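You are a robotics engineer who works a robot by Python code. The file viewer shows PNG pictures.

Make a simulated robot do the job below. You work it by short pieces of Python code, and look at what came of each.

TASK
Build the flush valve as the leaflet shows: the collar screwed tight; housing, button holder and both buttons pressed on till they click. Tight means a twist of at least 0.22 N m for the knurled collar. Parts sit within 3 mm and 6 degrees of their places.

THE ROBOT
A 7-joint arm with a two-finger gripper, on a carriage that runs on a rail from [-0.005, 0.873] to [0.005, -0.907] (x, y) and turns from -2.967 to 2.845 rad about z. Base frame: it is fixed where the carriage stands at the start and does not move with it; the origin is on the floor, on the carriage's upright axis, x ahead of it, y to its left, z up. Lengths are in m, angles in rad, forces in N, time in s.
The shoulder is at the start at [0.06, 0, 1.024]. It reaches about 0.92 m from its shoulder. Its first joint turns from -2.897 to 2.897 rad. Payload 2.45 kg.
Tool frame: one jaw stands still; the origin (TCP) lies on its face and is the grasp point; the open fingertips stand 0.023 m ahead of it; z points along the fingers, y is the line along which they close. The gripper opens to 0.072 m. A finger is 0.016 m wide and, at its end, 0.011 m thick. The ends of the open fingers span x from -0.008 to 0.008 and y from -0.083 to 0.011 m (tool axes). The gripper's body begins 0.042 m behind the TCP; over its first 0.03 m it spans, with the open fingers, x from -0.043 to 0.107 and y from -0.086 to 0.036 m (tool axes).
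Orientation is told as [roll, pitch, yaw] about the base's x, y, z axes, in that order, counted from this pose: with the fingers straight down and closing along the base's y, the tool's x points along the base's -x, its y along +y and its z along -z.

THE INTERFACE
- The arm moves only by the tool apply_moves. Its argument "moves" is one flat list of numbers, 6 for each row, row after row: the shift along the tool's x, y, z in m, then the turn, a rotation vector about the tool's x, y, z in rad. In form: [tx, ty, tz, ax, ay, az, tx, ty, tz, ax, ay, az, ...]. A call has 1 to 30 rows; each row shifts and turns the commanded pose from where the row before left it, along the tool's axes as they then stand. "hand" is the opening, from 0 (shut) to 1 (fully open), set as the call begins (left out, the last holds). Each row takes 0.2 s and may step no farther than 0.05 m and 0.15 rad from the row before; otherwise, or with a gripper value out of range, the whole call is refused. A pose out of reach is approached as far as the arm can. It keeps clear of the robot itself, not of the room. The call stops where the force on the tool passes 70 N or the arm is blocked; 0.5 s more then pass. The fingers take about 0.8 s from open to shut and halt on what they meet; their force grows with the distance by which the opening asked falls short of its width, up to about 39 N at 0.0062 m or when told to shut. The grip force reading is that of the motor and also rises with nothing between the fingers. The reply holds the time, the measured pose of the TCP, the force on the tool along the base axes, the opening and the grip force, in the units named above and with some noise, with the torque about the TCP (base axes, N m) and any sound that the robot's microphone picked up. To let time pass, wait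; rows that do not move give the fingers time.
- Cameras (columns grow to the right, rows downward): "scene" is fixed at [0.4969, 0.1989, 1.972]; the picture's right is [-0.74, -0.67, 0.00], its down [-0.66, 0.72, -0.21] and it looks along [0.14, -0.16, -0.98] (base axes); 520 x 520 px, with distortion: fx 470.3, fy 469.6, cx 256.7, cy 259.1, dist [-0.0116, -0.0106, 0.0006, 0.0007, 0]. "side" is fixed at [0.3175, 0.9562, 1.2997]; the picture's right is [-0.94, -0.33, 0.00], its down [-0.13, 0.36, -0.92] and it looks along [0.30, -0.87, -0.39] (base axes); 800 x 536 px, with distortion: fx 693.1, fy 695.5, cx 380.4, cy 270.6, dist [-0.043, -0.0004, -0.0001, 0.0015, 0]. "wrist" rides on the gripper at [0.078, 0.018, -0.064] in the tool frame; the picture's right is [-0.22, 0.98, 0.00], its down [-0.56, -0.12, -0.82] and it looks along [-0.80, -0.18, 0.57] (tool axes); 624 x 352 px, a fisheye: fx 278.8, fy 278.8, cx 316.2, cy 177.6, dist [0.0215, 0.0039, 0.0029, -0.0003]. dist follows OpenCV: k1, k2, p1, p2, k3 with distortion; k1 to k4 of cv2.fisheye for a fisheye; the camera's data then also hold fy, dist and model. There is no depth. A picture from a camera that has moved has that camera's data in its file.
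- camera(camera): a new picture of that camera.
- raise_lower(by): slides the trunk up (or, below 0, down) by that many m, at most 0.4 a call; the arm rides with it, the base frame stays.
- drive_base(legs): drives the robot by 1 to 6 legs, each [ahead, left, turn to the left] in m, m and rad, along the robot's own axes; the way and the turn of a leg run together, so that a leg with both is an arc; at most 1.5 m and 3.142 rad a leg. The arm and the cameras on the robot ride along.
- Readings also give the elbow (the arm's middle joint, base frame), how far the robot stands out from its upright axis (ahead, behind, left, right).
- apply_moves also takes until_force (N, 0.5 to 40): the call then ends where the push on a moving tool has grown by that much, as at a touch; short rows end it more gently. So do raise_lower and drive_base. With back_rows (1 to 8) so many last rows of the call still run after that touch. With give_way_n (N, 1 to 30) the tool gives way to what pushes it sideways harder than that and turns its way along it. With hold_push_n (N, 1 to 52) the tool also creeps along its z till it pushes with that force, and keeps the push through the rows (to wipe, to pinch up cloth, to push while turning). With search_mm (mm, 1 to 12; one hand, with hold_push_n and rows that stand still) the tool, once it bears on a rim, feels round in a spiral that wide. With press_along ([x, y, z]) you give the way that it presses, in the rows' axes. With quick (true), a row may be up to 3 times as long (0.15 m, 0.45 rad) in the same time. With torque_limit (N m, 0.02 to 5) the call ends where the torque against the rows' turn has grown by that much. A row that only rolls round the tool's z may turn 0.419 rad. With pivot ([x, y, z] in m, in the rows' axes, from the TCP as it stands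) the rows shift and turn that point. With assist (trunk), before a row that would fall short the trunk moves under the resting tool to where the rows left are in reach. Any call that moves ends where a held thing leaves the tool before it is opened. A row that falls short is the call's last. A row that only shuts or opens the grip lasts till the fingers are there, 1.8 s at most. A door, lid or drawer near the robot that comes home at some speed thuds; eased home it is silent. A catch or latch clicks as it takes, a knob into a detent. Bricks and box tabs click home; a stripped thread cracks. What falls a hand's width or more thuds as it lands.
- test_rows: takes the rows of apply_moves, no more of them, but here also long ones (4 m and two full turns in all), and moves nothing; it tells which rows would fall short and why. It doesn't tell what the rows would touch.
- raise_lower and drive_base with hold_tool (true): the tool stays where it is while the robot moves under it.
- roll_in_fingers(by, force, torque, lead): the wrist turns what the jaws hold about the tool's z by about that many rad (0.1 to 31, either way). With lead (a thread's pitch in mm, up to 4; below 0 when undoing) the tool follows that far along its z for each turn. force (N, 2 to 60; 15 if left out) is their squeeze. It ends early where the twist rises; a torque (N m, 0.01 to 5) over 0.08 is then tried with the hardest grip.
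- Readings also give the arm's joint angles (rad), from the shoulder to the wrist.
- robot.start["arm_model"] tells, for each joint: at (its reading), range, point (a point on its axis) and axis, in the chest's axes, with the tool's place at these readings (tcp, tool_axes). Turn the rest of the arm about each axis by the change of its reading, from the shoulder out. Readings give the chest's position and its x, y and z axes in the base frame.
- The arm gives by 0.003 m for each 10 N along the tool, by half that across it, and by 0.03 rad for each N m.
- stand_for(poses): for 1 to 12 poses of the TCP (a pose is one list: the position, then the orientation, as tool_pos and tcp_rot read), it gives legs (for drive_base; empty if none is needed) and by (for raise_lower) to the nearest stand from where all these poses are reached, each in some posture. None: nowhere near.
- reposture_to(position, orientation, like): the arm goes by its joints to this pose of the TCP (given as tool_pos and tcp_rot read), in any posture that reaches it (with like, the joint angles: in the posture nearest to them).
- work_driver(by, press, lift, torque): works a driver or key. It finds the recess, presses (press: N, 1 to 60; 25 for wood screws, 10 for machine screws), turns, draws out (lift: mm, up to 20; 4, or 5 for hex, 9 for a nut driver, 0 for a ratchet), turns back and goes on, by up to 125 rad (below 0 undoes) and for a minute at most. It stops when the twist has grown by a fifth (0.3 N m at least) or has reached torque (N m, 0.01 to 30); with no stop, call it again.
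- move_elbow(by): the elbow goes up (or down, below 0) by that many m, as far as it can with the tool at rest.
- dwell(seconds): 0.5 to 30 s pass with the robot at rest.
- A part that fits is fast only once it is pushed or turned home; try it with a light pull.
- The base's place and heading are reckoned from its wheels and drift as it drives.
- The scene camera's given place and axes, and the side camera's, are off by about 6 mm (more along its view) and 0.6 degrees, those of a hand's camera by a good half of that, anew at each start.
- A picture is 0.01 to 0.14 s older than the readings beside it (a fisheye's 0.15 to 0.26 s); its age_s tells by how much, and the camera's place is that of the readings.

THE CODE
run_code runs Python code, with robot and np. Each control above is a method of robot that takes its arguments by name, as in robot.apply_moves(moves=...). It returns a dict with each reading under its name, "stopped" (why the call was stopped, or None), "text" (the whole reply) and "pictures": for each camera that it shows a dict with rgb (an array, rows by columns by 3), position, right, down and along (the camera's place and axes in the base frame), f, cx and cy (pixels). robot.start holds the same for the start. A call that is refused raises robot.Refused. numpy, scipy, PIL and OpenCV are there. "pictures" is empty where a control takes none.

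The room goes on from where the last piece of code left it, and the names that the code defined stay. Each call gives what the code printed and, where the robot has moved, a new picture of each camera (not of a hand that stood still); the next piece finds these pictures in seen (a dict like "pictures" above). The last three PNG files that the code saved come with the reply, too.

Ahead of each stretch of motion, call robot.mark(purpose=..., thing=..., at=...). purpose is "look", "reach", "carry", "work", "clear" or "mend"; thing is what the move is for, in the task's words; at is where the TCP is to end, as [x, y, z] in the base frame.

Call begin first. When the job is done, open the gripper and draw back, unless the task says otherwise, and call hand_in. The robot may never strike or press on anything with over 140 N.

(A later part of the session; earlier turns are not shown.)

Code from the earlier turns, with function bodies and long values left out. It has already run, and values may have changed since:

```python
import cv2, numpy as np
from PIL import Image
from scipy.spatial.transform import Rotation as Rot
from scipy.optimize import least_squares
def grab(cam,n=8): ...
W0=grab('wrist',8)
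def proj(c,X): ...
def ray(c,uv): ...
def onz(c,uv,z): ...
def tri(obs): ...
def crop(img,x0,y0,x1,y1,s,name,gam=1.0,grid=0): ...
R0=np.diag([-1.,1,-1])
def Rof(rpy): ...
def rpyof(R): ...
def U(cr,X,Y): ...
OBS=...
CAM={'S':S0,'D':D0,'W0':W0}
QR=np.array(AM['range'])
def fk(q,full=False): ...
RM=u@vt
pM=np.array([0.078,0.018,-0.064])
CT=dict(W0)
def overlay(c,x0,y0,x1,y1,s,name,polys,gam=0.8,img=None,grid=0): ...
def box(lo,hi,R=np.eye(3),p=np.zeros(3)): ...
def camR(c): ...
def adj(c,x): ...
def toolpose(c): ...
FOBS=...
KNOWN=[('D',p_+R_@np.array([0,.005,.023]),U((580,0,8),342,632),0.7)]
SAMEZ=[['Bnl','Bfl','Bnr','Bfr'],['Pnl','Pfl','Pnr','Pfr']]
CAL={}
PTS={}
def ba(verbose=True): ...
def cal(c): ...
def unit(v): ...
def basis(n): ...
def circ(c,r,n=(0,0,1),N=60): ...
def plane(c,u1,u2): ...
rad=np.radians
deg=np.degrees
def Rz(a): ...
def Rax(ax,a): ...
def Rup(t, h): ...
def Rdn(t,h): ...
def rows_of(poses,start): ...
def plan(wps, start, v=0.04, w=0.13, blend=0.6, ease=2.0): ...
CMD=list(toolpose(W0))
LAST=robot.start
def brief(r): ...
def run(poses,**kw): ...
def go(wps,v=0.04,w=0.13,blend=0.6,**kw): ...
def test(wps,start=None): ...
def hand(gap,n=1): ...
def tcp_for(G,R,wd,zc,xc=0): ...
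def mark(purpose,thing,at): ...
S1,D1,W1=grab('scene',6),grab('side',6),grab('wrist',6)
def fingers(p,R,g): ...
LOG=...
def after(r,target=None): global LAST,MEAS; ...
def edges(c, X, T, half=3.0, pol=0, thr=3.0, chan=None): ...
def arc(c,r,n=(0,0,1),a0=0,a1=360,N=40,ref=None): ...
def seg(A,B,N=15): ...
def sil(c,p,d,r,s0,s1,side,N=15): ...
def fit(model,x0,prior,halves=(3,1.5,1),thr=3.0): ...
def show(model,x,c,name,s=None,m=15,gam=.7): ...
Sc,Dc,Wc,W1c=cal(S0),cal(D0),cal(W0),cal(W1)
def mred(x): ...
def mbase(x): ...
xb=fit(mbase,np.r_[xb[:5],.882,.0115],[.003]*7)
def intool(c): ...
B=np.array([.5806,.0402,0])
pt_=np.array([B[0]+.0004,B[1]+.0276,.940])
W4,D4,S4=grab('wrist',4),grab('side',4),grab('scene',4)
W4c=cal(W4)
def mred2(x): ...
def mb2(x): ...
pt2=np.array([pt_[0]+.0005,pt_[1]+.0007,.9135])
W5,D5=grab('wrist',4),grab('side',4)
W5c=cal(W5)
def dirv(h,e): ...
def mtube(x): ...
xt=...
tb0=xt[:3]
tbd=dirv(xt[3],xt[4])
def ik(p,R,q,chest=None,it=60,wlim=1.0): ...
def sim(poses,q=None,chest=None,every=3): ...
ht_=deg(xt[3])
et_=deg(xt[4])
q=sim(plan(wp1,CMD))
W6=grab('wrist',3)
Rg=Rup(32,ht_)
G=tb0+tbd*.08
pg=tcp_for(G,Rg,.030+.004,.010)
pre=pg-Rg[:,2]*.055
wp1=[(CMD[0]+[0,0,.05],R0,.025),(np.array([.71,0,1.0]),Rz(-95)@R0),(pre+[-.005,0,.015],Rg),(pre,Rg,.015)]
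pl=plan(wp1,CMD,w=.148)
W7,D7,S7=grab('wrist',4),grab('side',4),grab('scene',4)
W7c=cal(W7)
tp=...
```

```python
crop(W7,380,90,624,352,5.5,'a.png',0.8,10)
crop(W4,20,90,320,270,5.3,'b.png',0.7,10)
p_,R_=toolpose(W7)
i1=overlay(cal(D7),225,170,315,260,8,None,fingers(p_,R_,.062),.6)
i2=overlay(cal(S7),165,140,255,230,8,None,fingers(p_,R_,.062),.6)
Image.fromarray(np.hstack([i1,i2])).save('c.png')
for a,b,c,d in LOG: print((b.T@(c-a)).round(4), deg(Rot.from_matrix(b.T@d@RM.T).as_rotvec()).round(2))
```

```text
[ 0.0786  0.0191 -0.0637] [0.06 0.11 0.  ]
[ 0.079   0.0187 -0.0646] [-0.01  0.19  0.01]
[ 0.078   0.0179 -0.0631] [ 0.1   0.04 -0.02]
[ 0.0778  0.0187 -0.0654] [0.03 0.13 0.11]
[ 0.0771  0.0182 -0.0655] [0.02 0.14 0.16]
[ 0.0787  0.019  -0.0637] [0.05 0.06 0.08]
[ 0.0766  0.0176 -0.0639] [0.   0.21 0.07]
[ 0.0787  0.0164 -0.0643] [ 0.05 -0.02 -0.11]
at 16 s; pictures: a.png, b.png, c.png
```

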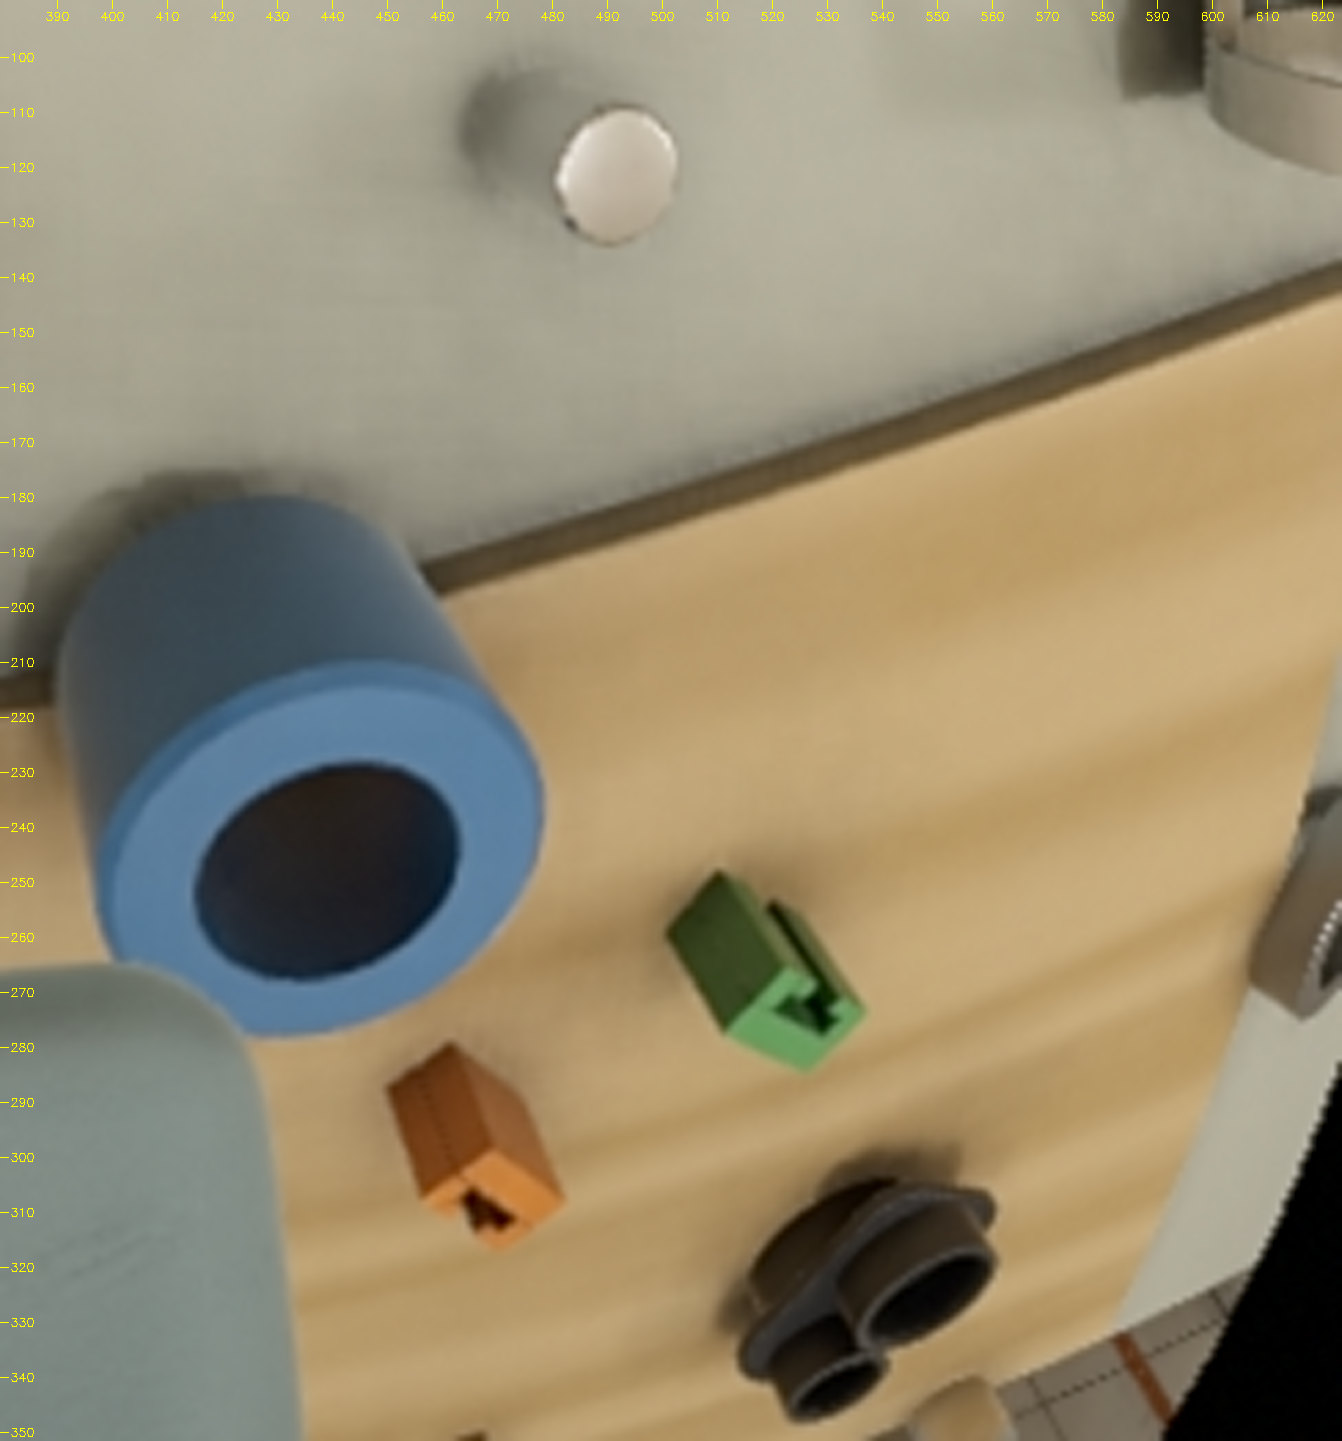

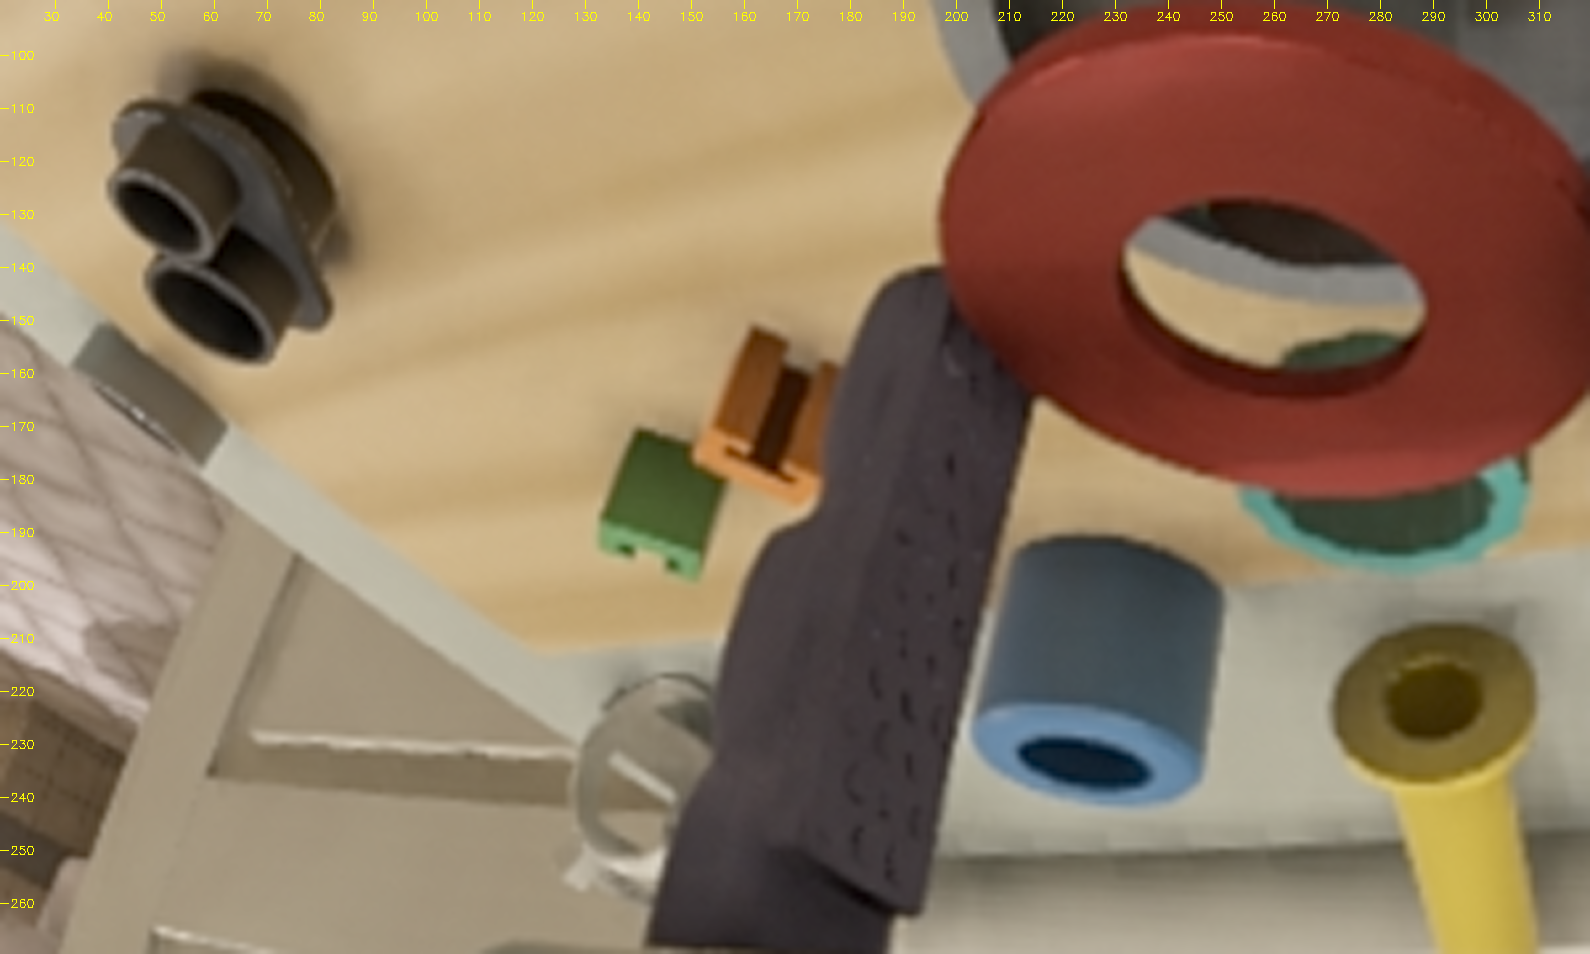

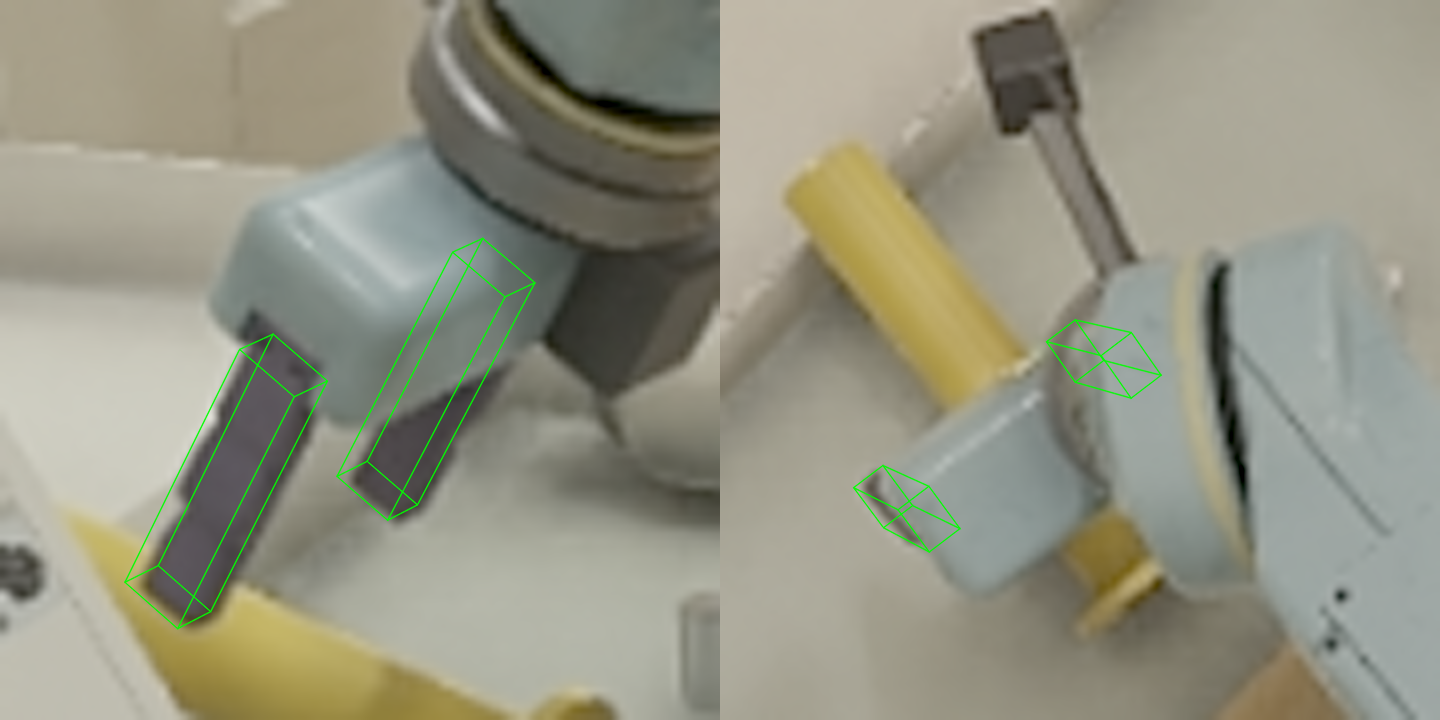

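```python
a7,b4=(380,90,5.5),(20,90,5.3)
def setpose(c,p,R):
    d=dict(c); Rc=R@RM; d.update(position=np.array(p)+R@pM,right=Rc[:,0],down=Rc[:,1],along=Rc[:,2]); return d
W7=setpose(W7,[.8519,-.0465,.9185],toolpose(W7)[1]); W4=setpose(W4,[.5814,.068,.940],toolpose(W4)[1]); W1=setpose(W1,[.5226,-.0751,.9139],toolpose(W1)[1]); W0=setpose(W0,[.3186,-.3188,1.1696],toolpose(W0)[1])
CAM.update(W7=W7,W4=W4,W1=W1,W0=W0)
KNOWN[:]=[('D',toolpose(W0)[0]+R0@np.array([0,.005,.0226]),U((580,0,8),342,632),0.7),('D',toolpose(W1)[0]+R0@np.array([0,.007,.0226]),U((400,60,5.5),371,1078),0.6),
  ('D',toolpose(W4)[0]+R0@np.array([0,.007,.0226]),U((360,190,8),374,632),0.6),('D',toolpose(W7)[0]+toolpose(W7)[1]@np.array([0,0,.0226]),U((225,170,8),374,502),0.5)]
for k,u in dict(blue=U(a7,328,868),smallb=U(a7,617,174),green=U(a7,795,1018),orange=U(a7,495,1199),hbig=U(a7,928,1301),hsmall=U(a7,836,1386),Bnr=U(a7,1108,1341),Bfl=U((0,0,2.6),511,672)).items(): OBS[k].append(('W7',u))
for k,u in dict(blue=U(b4,1085,763),green=U(b4,649,547),orange=U(b4,759,467),hbig=U(b4,210,315),hsmall=U(b4,161,215),Bfr=U(b4,537,657),flange=U(b4,1433,701),grey=U(b4,137,415)).items(): OBS[k].append(('W4',u))
import inspect
def ba(verbose=True,sp=.0005,sr=.0012):
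    names=list(OBS); wn=[k for k in CAM if k[0]=='W']
    X0=[PTS[k] if k in PTS else tri([(CAM[c],u) for c,u in OBS[k]])[0] for k in names]
    n0=21+6*len(wn)
    x0=np.r_[CAL['S'],CAL['D'],CAL['W'],.0075,.0226,-.03,np.zeros(6*len(wn)),np.ravel(X0)]
    byc={c:[(i,u) for i,k in enumerate(names) for cc,u in OBS[k] if cc==c] for c in CAM}
    def cams(x):
        C={'S':adj(CAM['S'],x[0:6]),'D':adj(CAM['D'],x[6:12])}
        for j,k in enumerate(wn): C[k]=adj(CAM[k],x[12:18]+x[21+6*j:27+6*j])
        return C
    def res(x):
        C=cams(x); X=x[n0:].reshape(-1,3); r=[]
        for c,l in byc.items():
            if l: r+=list(((proj(C[c],X[[i for i,u in l]])-np.array([u for i,u in l]))/0.3).ravel())
        for c,Xk,u,s in KNOWN: r+=list((proj(C[c],Xk)[0]-u)/s)
        ct=adj(CT,x[12:18])
        for (sx,y,z),u in FOBS: r+=list((proj(ct,[sx*x[18],y,x[19] if z is None else x[20]])[0]-u)/0.8)
        pr=np.array([.005,.005,.009,.008,.008,.008])
        r+=list(x[0:6]/pr)+list(x[6:12]/pr)+list(x[12:18]/(pr*.6))+[(x[18]-.0078)/.0004,(x[19]-.0228)/.0005]
        for j in range(len(wn)): r+=list(x[21+6*j:27+6*j]/np.array([sp]*3+[sr]*3))
        for g in SAMEZ:
            z=np.array([X[names.index(k),2] for k in g]); r+=list((z-z.mean())/.0002)
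        return np.array(r)
    s=least_squares(res,x0,x_scale=.005,loss='soft_l1',f_scale=2.)
    x=s.x; CAL.update(S=x[0:6],D=x[6:12],W=x[12:18]); X=x[n0:].reshape(-1,3); C=cams(x)
    sd=np.sqrt(np.diag(np.linalg.inv(s.jac.T@s.jac)))
    for i,k in enumerate(names):
        PTS[k]=X[i]
        if verbose: print(k,X[i].round(4),(sd[n0+3*i:n0+3*i+3]*1e3).round(1),{c:tuple(np.round(proj(C[c],X[i])[0]-u,1).tolist()) for c,u in OBS[k]})
    print('cal',x[:21].round(4),'sd',sd[:21].round(4),'cost',s.cost)
    for j,k in enumerate(wn): print(k,(camR(CAM[k])@x[21+6*j:24+6*j]).round(4),(camR(CAM[k])@x[24+6*j:27+6*j]).round(4))
    print([np.round(proj(C[c],Xk)[0]-u,1) for c,Xk,u,s_ in KNOWN])
    ct=adj(CT,x[12:18]); print([np.round(proj(ct,[sx*x[18],y,x[19] if z is None else x[20]])[0]-u,1) for (sx,y,z),u in FOBS])
    return C
C=ba()
```

```text
Bnl [0.4698 0.1249 0.8312] [0.6 0.8 0.6] {'S': (-0.2, -0.0), 'D': (-0.1, -0.3), 'W0': (0.1, -0.3)}
Bfl [0.7681 0.1256 0.8312] [0.6 0.7 0.6] {'S': (0.3, -0.4), 'W0': (-0.1, -0.3), 'W7': (-0.3, 0.1)}
Bnr [ 0.4731 -0.314   0.8313] [0.7 0.6 0.6] {'S': (0.4, 0.3), 'W0': (0.1, 0.1), 'W7': (-0.1, -0.5)}
Bfr [ 0.7711 -0.312   0.8312] [0.8 0.7 0.6] {'S': (-0.4, 0.0), 'D': (-0.2, -0.5), 'W0': (-0.0, -0.1), 'W4': (-0.2, -0.3)}
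Pnl [0.516  0.1048 0.8448] [0.5 0.6 0.6] {'S': (-0.1, 0.1), 'D': (-0.2, -0.1), 'W0': (0.4, -0.1), 'W1': (-0.2, -0.1)}
Pfl [0.6431 0.1045 0.8447] [0.6 0.8 0.6] {'S': (0.1, 0.0), 'D': (-0.0, -0.0)}
Pnr [ 0.5166 -0.0236  0.8446] [0.5 0.6 0.6] {'S': (-0.0, -0.0), 'D': (0.2, -0.1), 'W0': (0.1, 0.2)}
Pfr [ 0.6438 -0.0223  0.8447] [0.7 0.5 0.6] {'S': (0.1, 0.2), 'W0': (-0.5, 0.1), 'W1': (0.1, 0.1)}
pin [0.58   0.0414 0.9126] [0.5 0.5 0.6] {'S': (-0.1, 0.2), 'D': (0.2, 0.1), 'W0': (-0.0, 0.1), 'W1': (-0.0, 0.0)}
red [ 0.5261 -0.1041  0.844 ] [0.5 0.5 0.7] {'S': (-0.1, -0.0), 'D': (-0.1, 0.2), 'W0': (0.4, 0.3), 'W1': (-0.2, -0.1)}
blue [ 0.7669 -0.0905  0.8759] [0.5 0.4 0.6] {'S': (-0.1, 0.3), 'D': (-0.3, 0.2), 'W0': (0.1, -0.0), 'W7': (0.3, 0.1), 'W4': (0.2, -0.0)}
collar [ 0.7146 -0.003   0.8492] [0.6 0.5 0.7] {'S': (0.0, 0.2), 'D': (0.2, 0.5), 'W0': (-0.4, 0.3), 'W1': (0.1, 0.2)}
oring [0.7143 0.0715 0.8415] [0.6 0.7 0.8] {'S': (0.2, 0.0), 'D': (0.0, 0.1), 'W0': (0.0, 0.3)}
bigb [ 0.476  -0.26    0.8568] [0.6 0.6 0.7] {'S': (-0.1, 0.0), 'D': (-0.4, 0.0), 'W0': (-0.0, -0.0), 'W1': (-0.1, -0.1)}
smallb [ 0.828  -0.1462  0.844 ] [0.5 0.5 0.7] {'S': (-0.1, -0.2), 'D': (0.9, -0.4), 'W0': (0.1, -0.3), 'W1': (-0.1, 0.1), 'W7': (-0.2, -0.1)}
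Tnr [ 0.4449 -0.3934  0.8185] [0.9 1.5 1.3] {'S': (-0.1, -0.1), 'D': (0.1, -0.0)}
hbig [ 0.5917 -0.2124  0.8596] [0.5 0.5 0.6] {'S': (0.2, -0.6), 'D': (0.0, 0.2), 'W0': (0.3, 0.1), 'W7': (-0.1, -0.0), 'W4': (-0.1, -0.0)}
hsmall [ 0.5673 -0.1962  0.8589] [0.5 0.5 0.6] {'S': (-0.1, -0.2), 'D': (-0.0, 0.2), 'W0': (-0.2, 0.1), 'W7': (0.0, 0.3), 'W4': (0.1, -0.1)}
orange [ 0.67   -0.1165  0.8565] [0.5 0.4 0.6] {'S': (0.2, -0.3), 'D': (0.2, 0.1), 'W0': (0.1, -0.1), 'W1': (1.0, 0.1), 'W7': (0.3, -0.2), 'W4': (-0.2, -0.1)}
green [ 0.6915 -0.168   0.8565] [0.5 0.4 0.6] {'S': (0.2, 0.1), 'D': (-0.1, 0.3), 'W0': (-0.7, -0.1), 'W1': (-0.0, -0.1), 'W7': (-0.0, 0.2), 'W4': (0.2, 0.4)}
flange [ 0.8107 -0.0233  0.8443] [0.7 0.5 0.7] {'D': (-0.0, -0.1), 'W0': (0.0, -0.1), 'W1': (0.0, -0.1), 'S': (-0.0, -0.0), 'W4': (-0.0, -0.0)}
grey [ 0.6261 -0.3347  0.8387] [0.8 1.1 0.9] {'S': (-0.1, 0.2), 'W1': (-0.1, -0.2), 'W4': (0.1, 0.4)}
cal [ 0.0013 -0.0004  0.0059  0.0073  0.0085  0.0037  0.0004  0.0008  0.0002 -0.0008  0.0024  0.0056 -0.0035 -0.0042 -0.0013 -0.0024 -0.0055 -0.0062  0.0075  0.0219 -0.0314] sd [0.0036 0.0037 0.0019 0.0032 0.0031 0.0018 0.0022 0.0018 0.0019 0.0015 0.0019 0.0014 0.0003 0.0005 0.0005 0.0013 0.0012 0.0014 0.0002 0.0006 0.0006] cost 63.730583822066095
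W0 [0.0005 0.0001 0.0005] [ 0.0011 -0.0006 -0.0006]
W1 [-0.0011  0.0001 -0.0003] [-0.0001  0.0001 -0.0002]
W7 [ 0.0003 -0.0003  0.0004] [ 0.0013 -0.0007  0.001 ]
W4 [0.0002 0.     0.0002] [-0.0005 -0.0002  0.0004]
[array([ 0.8, -0.8]), array([ 0.3, -0.5]), array([ 0.2, -0.4]), array([-0.7, -0.3])]
[array([-0.9,  0.1]), array([ 0.6, -1. ]), array([0.8, 0. ]), array([-1.5,  0.7]), array([ 1.1, -0.6]), array([0.5, 0.1])]
at 16 s; pictures: none, as the robot has not moved
```

```python
Sc,Dc,Wc,W1c,W4c,W7c=[C[k] for k in ('S','D','W0','W1','W4','W7')]
LUM=[.3,.59,.11]
def edges(c,X,T,half=3.0,pol=0,thr=3.0,cw=0.3):
    img=c.get('f32',c['rgb'].astype(np.float32)); uv=proj(c,X); t=proj(c,X+T*1e-4)-uv; t/=np.linalg.norm(t,axis=1,keepdims=True); n=np.c_[t[:,1],-t[:,0]]
    s=np.arange(-half-.5,half+.51,.1); P_=(uv[:,None]+s[None,:,None]*n[:,None]).astype(np.float32)
    V=cv2.remap(img,P_[...,0],P_[...,1],cv2.INTER_LANCZOS4,borderMode=cv2.BORDER_REPLICATE)
    G=V[:,10:]-V[:,:-10]; gl=G@LUM; g=np.sqrt(gl**2+cw**2*((G-gl[...,None])**2).sum(2)); i=g.argmax(1); st=g.max(1)
    ok=(i>0)&(i<g.shape[1]-1)&(st>thr)&(uv[:,0]>1)&(uv[:,1]>1)&(uv[:,0]<img.shape[1]-2)&(uv[:,1]<img.shape[0]-2)
    if 'mask' in c: ok&=c['mask'][np.clip(uv[:,1].round().astype(int),0,img.shape[0]-1),np.clip(uv[:,0].round().astype(int),0,img.shape[1]-1)]==0
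    return uv+s[5:-5][i][:,None]*n,n,ok
def mtube(x):
    p=x[:3]; d=dirv(x[3],x[4]); r=x[5]; o=[]
    for c,s0,s1 in ((Sc,.015,.155),(Dc,.02,.085),(Wc,.05,.15),(W4c,.03,.10),(W7c,.06,.13)):
        o+=[(c,sil(c,p,d,r,s0,s1,1)),(c,sil(c,p,d,r,s0,s1,-1))]
    o+=[(W7c,sil(W7c,p,d,r,.01,.06,-1)),(W7c,sil(W7c,p,d,r,.01,.06,1))][:0]
    for c in (W1c,W4c,Dc): o+=[(c,arc(p,x[6],d))]
    o+=[(Sc,arc(p+d*x[7],r,d,a0=-80,a1=80,ref=(0,0,1),N=15))]
    return o
xt=fit(mtube,np.r_[PTS['flange'],xt[3:5],.015,.012,.164],[.002]*3+[.03,.03,.001,.001,.005],halves=(2,1.5,1)); print(deg(xt[3:5]))
xb=fit(mbase,xb,[.003]*7)
tb0=xt[:3]; tbd=dirv(xt[3],xt[4]); ht_,et_=deg(xt[3:5]); B=np.array([xb[0],xb[1],0])
show(mtube,xt,W7c,'a.png')
CMD[0]=CMD[0]+[.0003,.0005,.0006]
Rg=Rup(32,ht_); G=tb0+tbd*.08; pg=tcp_for(G,Rg,2*xt[5]+.003,.009)
mark('reach','tube',pg)
go([(pg,Rg)],v=.018,hand=.042/.072)
W8,D8=grab('wrist',4),grab('side',4); W8c=cal(W8)
tp=[circ(tb0,.0245,tbd),circ(tb0+tbd*.004,.0245,tbd),circ(tb0+tbd*.004,.015,tbd),sil(W8c,tb0,tbd,xt[5],0,.164,1)[0],sil(W8c,tb0,tbd,xt[5],0,.164,-1)[0]]
overlay(W8c,150,0,450,300,3.5,'b.png',tp)
```

```text
fit [ 0.8111 -0.0231  0.8442 -0.1451  0.2362  0.0154  0.0124  0.1635] sd [0.0002 0.0001 0.0001 0.0013 0.0026 0.0001 0.0001 0.0004] med px 0.18 n [15, 15, 15, 15, 15, 15, 15, 12, 11, 13, 35, 40, 40, 15]
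[-8.31122122 13.53207773]
fit [0.5799 0.0411 0.8897 0.0408 0.0342 0.882  0.0119] sd [0.0001 0.     0.     0.     0.     0.0001 0.    ] med px 0.11 n [38, 38, 37, 40, 33, 40, 14, 15, 40, 39, 38, 14, 15, 39]
a.png (223, 0, 7)
time_s: 17.1 | tool_pos: [0.8813, -0.0494, 0.8697] | tcp_rot: [0.0, 0.555, 2.995] | wrist_force: [0.3, -0.3, 0.8] | moment: [-0.03, -0.02, -0.03] | finger_gap: 0.0422 | grasp_force: 0.0 | joint angles: [-0.056, 1.381, -0.508, 0.487, 0.3, 0.909, 2.855] | joints allow a turn about the tool's z of: [0.175, -6.109] | chest position: [0.0, 0.0006, 1.024]
  meas [ 0.8813 -0.0491  0.8708] err mm [0.4 1.3 0.2] deg [ 0.03  0.15 -0.14]
at 17 s; pictures: scene, wrist, side, a.png, b.png
```

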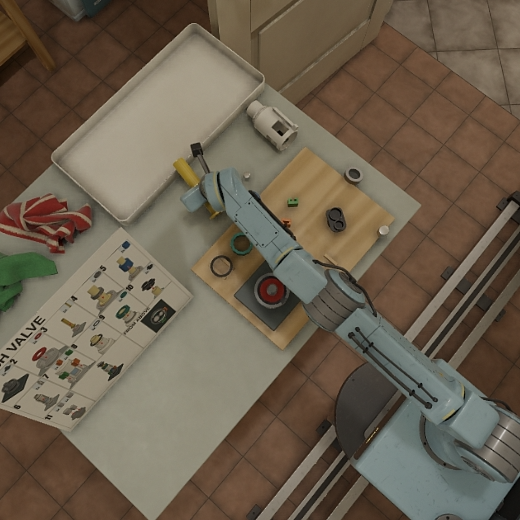

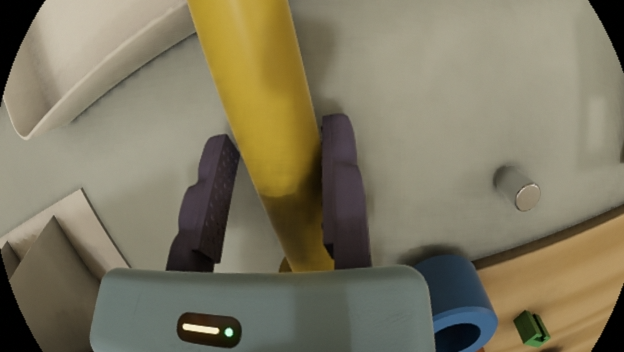

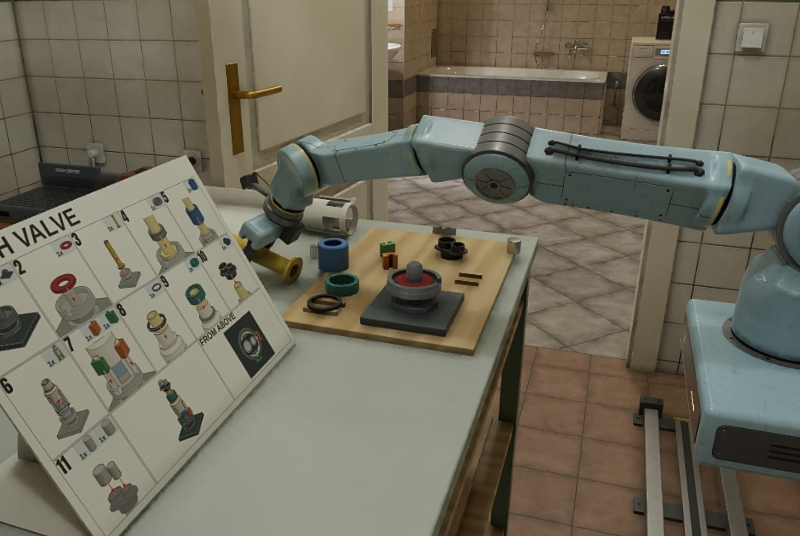

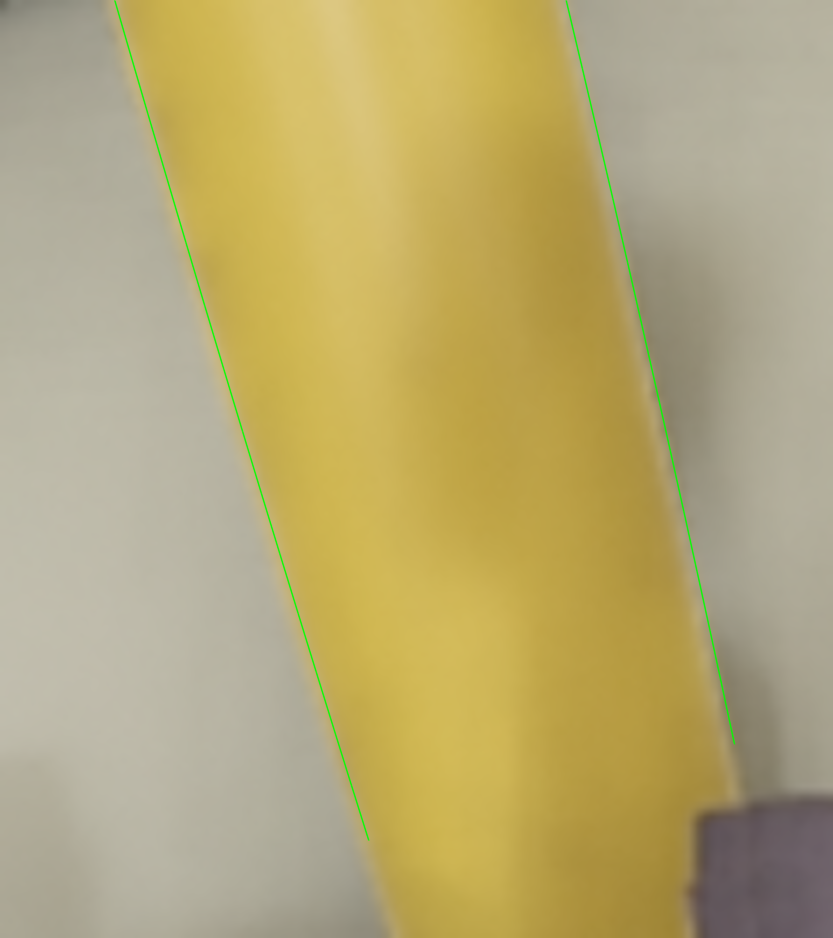

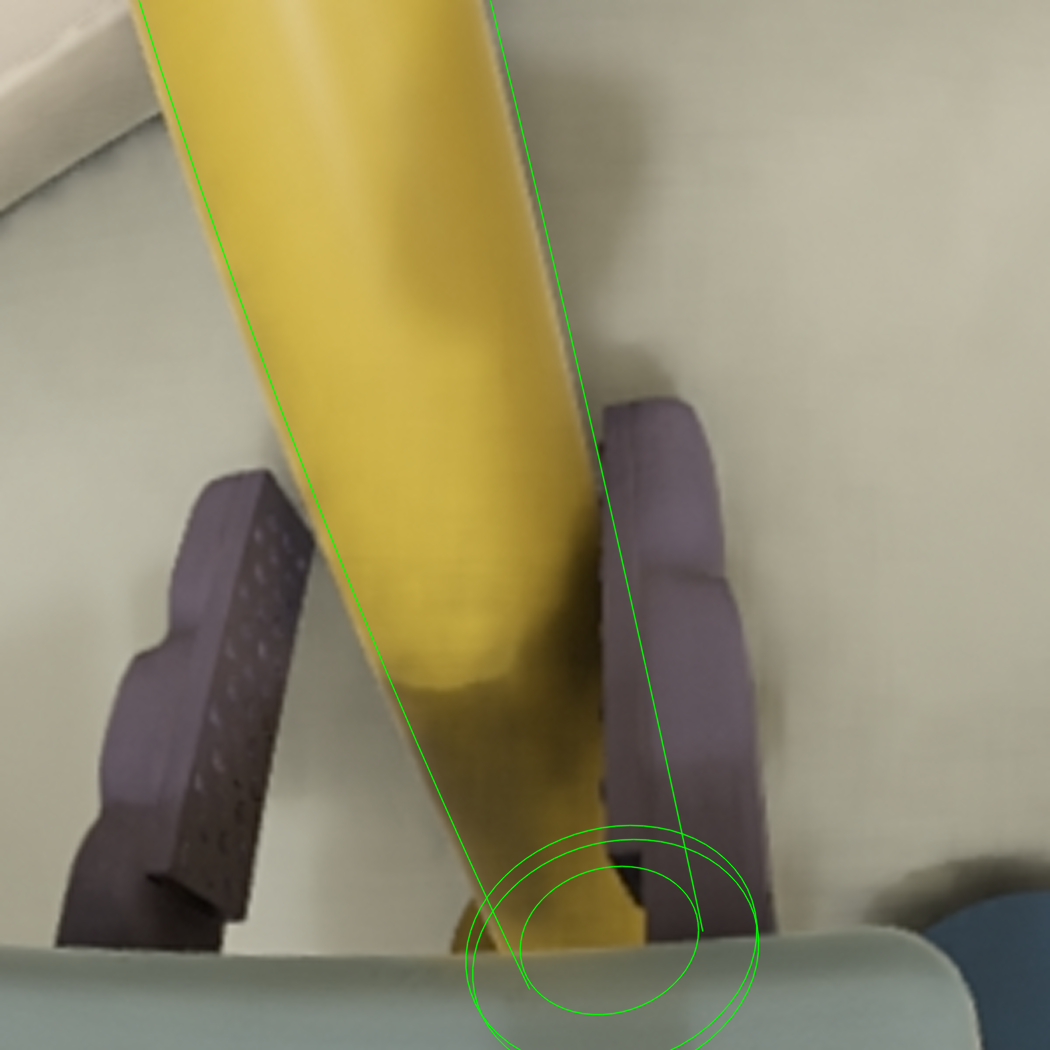

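```python
hand(0.022,2)
W9,D9,S9=grab('wrist',4),grab('side',4),grab('scene',4)
# tube in tool frame
dT=Rg.T@tbd; fT=Rg.T@(tb0-(pg+[.0004,.001,0])); fT[1]=-LAST['finger_gap']/2-.0002; print(fT,dT)
T9=intool(W9)
overlay(T9,150,0,450,300,3.5,'b.png',[sil(T9,fT,dT,.0152,0,.164,1)[0],sil(T9,fT,dT,.0152,0,.164,-1)[0],circ(fT,.0245,dT)])
for hm,hf in ((0,0),(15,0),(15,15),(-15,0)):
    Rf=Rup(90+32-et_,hf); pf=np.array([B[0],B[1],.886])-Rf@fT
    wp2=[(pg+[-.015,0,.05],Rg,.02),(np.array([.71,0,1.02]),Rup(70,hm)),(pf+[0,0,.055],Rf),(pf,Rf)]
    print(hm,hf); test(wp2); sim(plan(wp2,(pg,Rg),w=.1),every=4)
```

```text
time_s: 18.2 | tool_pos: [0.8814, -0.0493, 0.8695] | tcp_rot: [0.0, 0.557, 2.995] | wrist_force: [0.2, -1.2, -0.4] | mean force: [-0.2, -0.01, 0.12] | moment: [0.02, -0.02, 0.0] | finger_gap: 0.0292 | grasp_force: 38.2 | joint angles: [-0.056, 1.381, -0.508, 0.49, 0.302, 0.906, 2.854] | joints allow a turn about the tool's z of: [0.175, -6.109] | chest position: [0.0001, 0.0006, 1.0239]
  meas [ 0.8814 -0.049   0.8706] err mm [ 0.4  1.4 -0. ] deg [ 0.04  0.12 -0.12]
[-0.07609316 -0.0148     -0.01647504] [0.94850115 0.         0.31677368]
0 0
every row is in reach
0 [-0.07  1.36 -0.54  0.53  0.36  0.9   2.83] err 0.0 dq 0.05 elbow [0.46 0.01 0.05]
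4 [-0.18  1.05 -0.49  1.1   0.66  0.51  2.59] err 0.0 dq 0.25 elbow [0.43 0.05 0.17]
8 [-0.57  0.92 -0.92  1.74  2.26  0.69  1.04] err 0.0 dq 0.21 elbow [0.36 0.15 0.23]
12 [-0.83  1.05 -1.17  2.14  2.63  1.33  0.61] err 0.0 dq 0.16 elbow [0.33 0.24 0.19]
16 [-0.87  1.15 -1.03  2.37  2.86  1.96  0.24] err 0.0 dq 0.19 elbow [0.33 0.27 0.15]
19 [-0.71  1.16 -0.75  2.35  2.78  2.32 -0.11] err 0.0 dq 0.11 elbow [0.37 0.23 0.13]
15 0
every row is in reach
0 [-0.07  1.36 -0.54  0.53  0.36  0.9   2.82] err 0.0 dq 0.05 elbow [0.46 0.01 0.05]
4 [-0.14  1.04 -0.43  1.08  0.64  0.52  2.53] err 0.0 dq 0.22 elbow [0.43 0.04 0.17]
8 [ 0.48  0.83  0.64  1.67  0.46 -0.32  2.41] err 0.0 dq 0.21 elbow [ 0.35 -0.13  0.25]
12 [ 0.79  0.93  1.04  2.06  0.24 -0.94  2.6 ] err 0.0 dq 0.22 elbow [ 0.32 -0.22  0.23]
16 [ 0.85  1.26  1.21  2.33  0.29 -1.76  2.6 ] err 0.0 dq 0.19 elbow [ 0.34 -0.27  0.11]
20 [ 0.83  1.54  1.13  2.35  0.09 -2.05  2.58] err 0.0 dq 0.03 elbow [ 0.36 -0.28 -0.  ]
15 15
every row is in reach
0 [-0.07  1.36 -0.54  0.53  0.36  0.9   2.83] err 0.0 dq 0.05 elbow [0.46 0.01 0.05]
4 [-0.14  1.06 -0.45  1.06  0.63  0.55  2.55] err 0.0 dq 0.22 elbow [0.43 0.04 0.17]
8 [ 0.46  0.83  0.61  1.65  0.49 -0.29  2.39] err 0.0 dq 0.23 elbow [ 0.36 -0.12  0.25]
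12 [ 0.81  0.94  1.05  2.03  0.16 -0.82  2.58] err 0.0 dq 0.17 elbow [ 0.32 -0.22  0.22]
16 [ 0.94  1.25  1.21  2.3  -0.01 -1.41  2.58] err 0.0 dq 0.12 elbow [ 0.32 -0.29  0.11]
20 [ 0.94  1.49  1.1   2.32 -0.26 -1.6   2.57] err 0.0 dq 0.03 elbow [ 0.33 -0.31  0.02]
-15 0
every row is in reach
0 [-0.07  1.36 -0.54  0.53  0.36  0.9   2.82] err 0.0 dq 0.05 elbow [0.46 0.01 0.05]
4 [-0.23  1.05 -0.57  1.12  0.68  0.5   2.64] err 0.0 dq 0.24 elbow [0.42 0.06 0.17]
8 [-0.01  0.7   0.06  1.75  0.79 -0.55  2.79] err 0.0 dq 0.23 elbow [0.35 0.01 0.29]
12 [ 0.47  0.78  0.75  2.14  0.74 -1.48  3.  ] err 0.0 dq 0.24 elbow [ 0.34 -0.12  0.27]
16 [ 0.79  1.28  1.17  2.37  0.39 -2.07  2.76] err 0.0 dq 0.13 elbow [ 0.36 -0.26  0.1 ]
19 [ 0.81  1.5   1.1   2.35  0.12 -2.09  2.64] err 0.0 dq 0.04 elbow [ 0.36 -0.27  0.01]
at 18 s; pictures: scene, wrist, side, b.png
```

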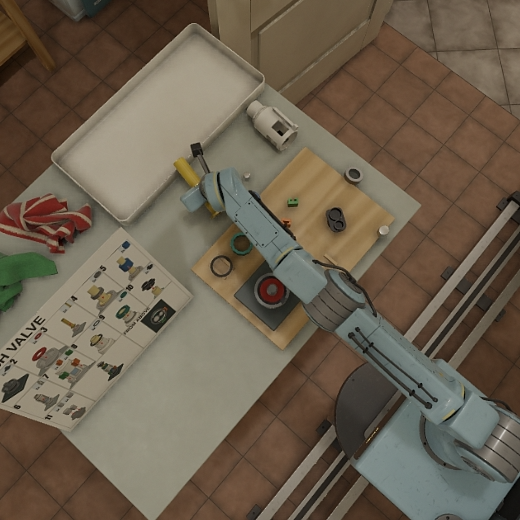

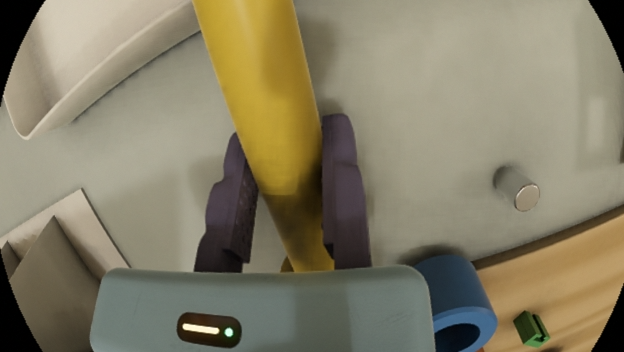

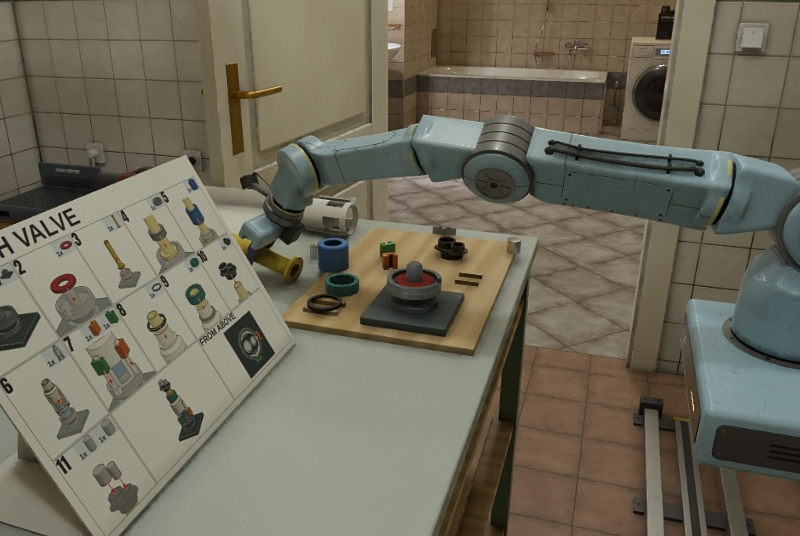

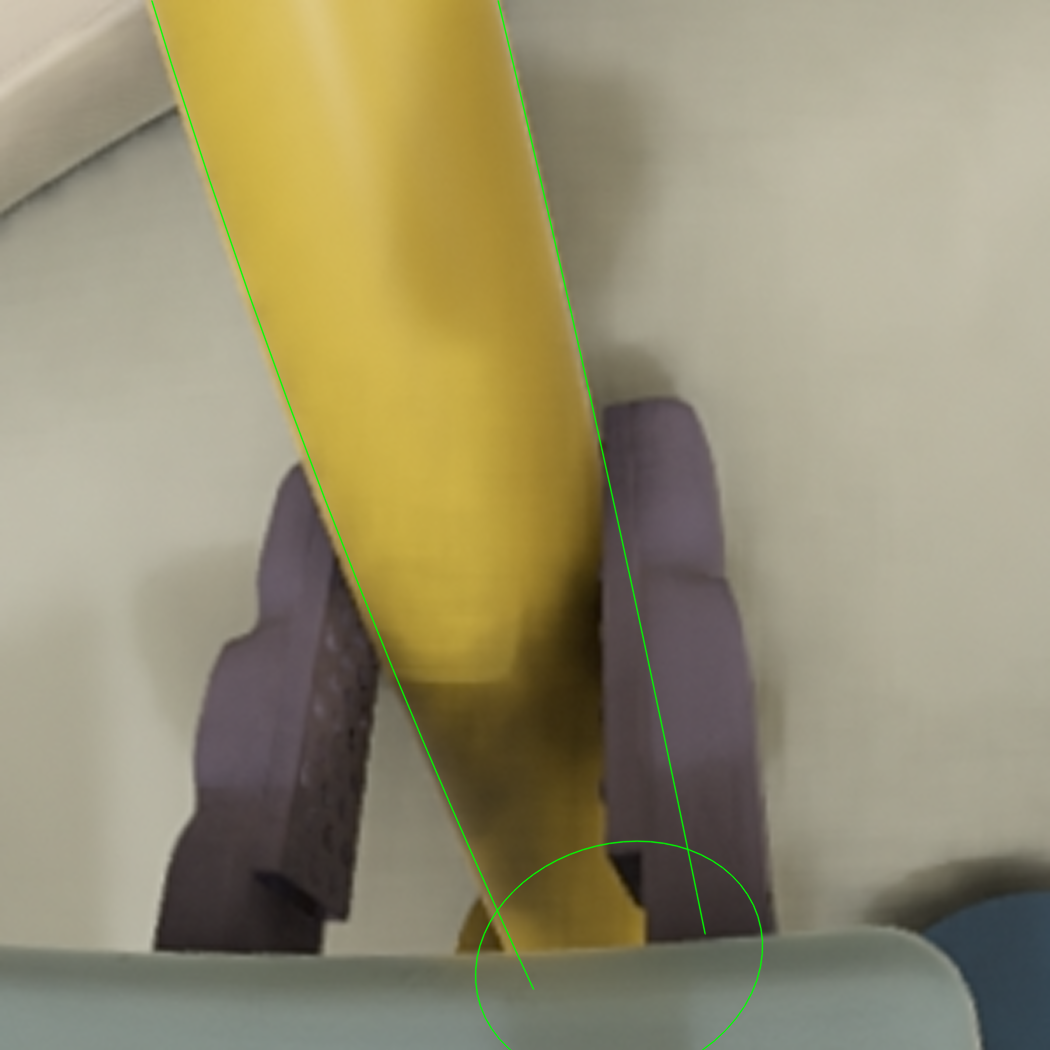

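```python
Rf=Rup(90+32-et_,15); pf=np.array([B[0],B[1],.886])-Rf@fT
mark('carry','tube',pf)
wp2=[(pg+[-.015,0,.05],Rg,.02),(np.array([.71,0,1.03]),Rup(70,15)),(pf+[0,0,.065],Rf),(pf+[0,0,.04],Rf,.015)]
go(wp2,w=.11)
W10,D10,S10=grab('wrist',4),grab('side',6),grab('scene',6)
p_,R_=CMD
f_,d_=p_+R_@fT,R_@dT
def tubepoly(c,f_,d_): return [circ(f_,.025,d_),circ(f_+d_*.004,.025,d_),circ(f_+d_*.1635,.015,d_),sil(c,f_,d_,.015,0,.1635,1)[0],sil(c,f_,d_,.015,0,.1635,-1)[0]]
overlay(cal(D10),360,120,520,320,6,'a.png',tubepoly(cal(D10),f_,d_))
overlay(cal(S10),240,250,330,340,10,'b.png',tubepoly(cal(S10),f_,d_))
```

```text
time_s: 22.7 | tool_pos: [0.574, 0.0243, 1.0026] | tcp_rot: [-3.137, 1.244, 0.265] | wrist_force: [0.0, 0.3, -0.9] | moment: [-0.02, 0.01, 0.01] | finger_gap: 0.0292 | grasp_force: 38.3 | joint angles: [0.941, 1.4, 1.164, 2.354, -0.169, -1.604, 2.581] | joints allow a turn about the tool's z of: [1.396, -6.283] | chest position: [0.0001, 0.0006, 1.0242]
  meas [0.5764 0.0265 1.0035] err mm [0.8 1.9 0.1] deg [ 0.24 -0.28 -0.07]
at 23 s; pictures: scene, wrist, side, a.png, b.png
```

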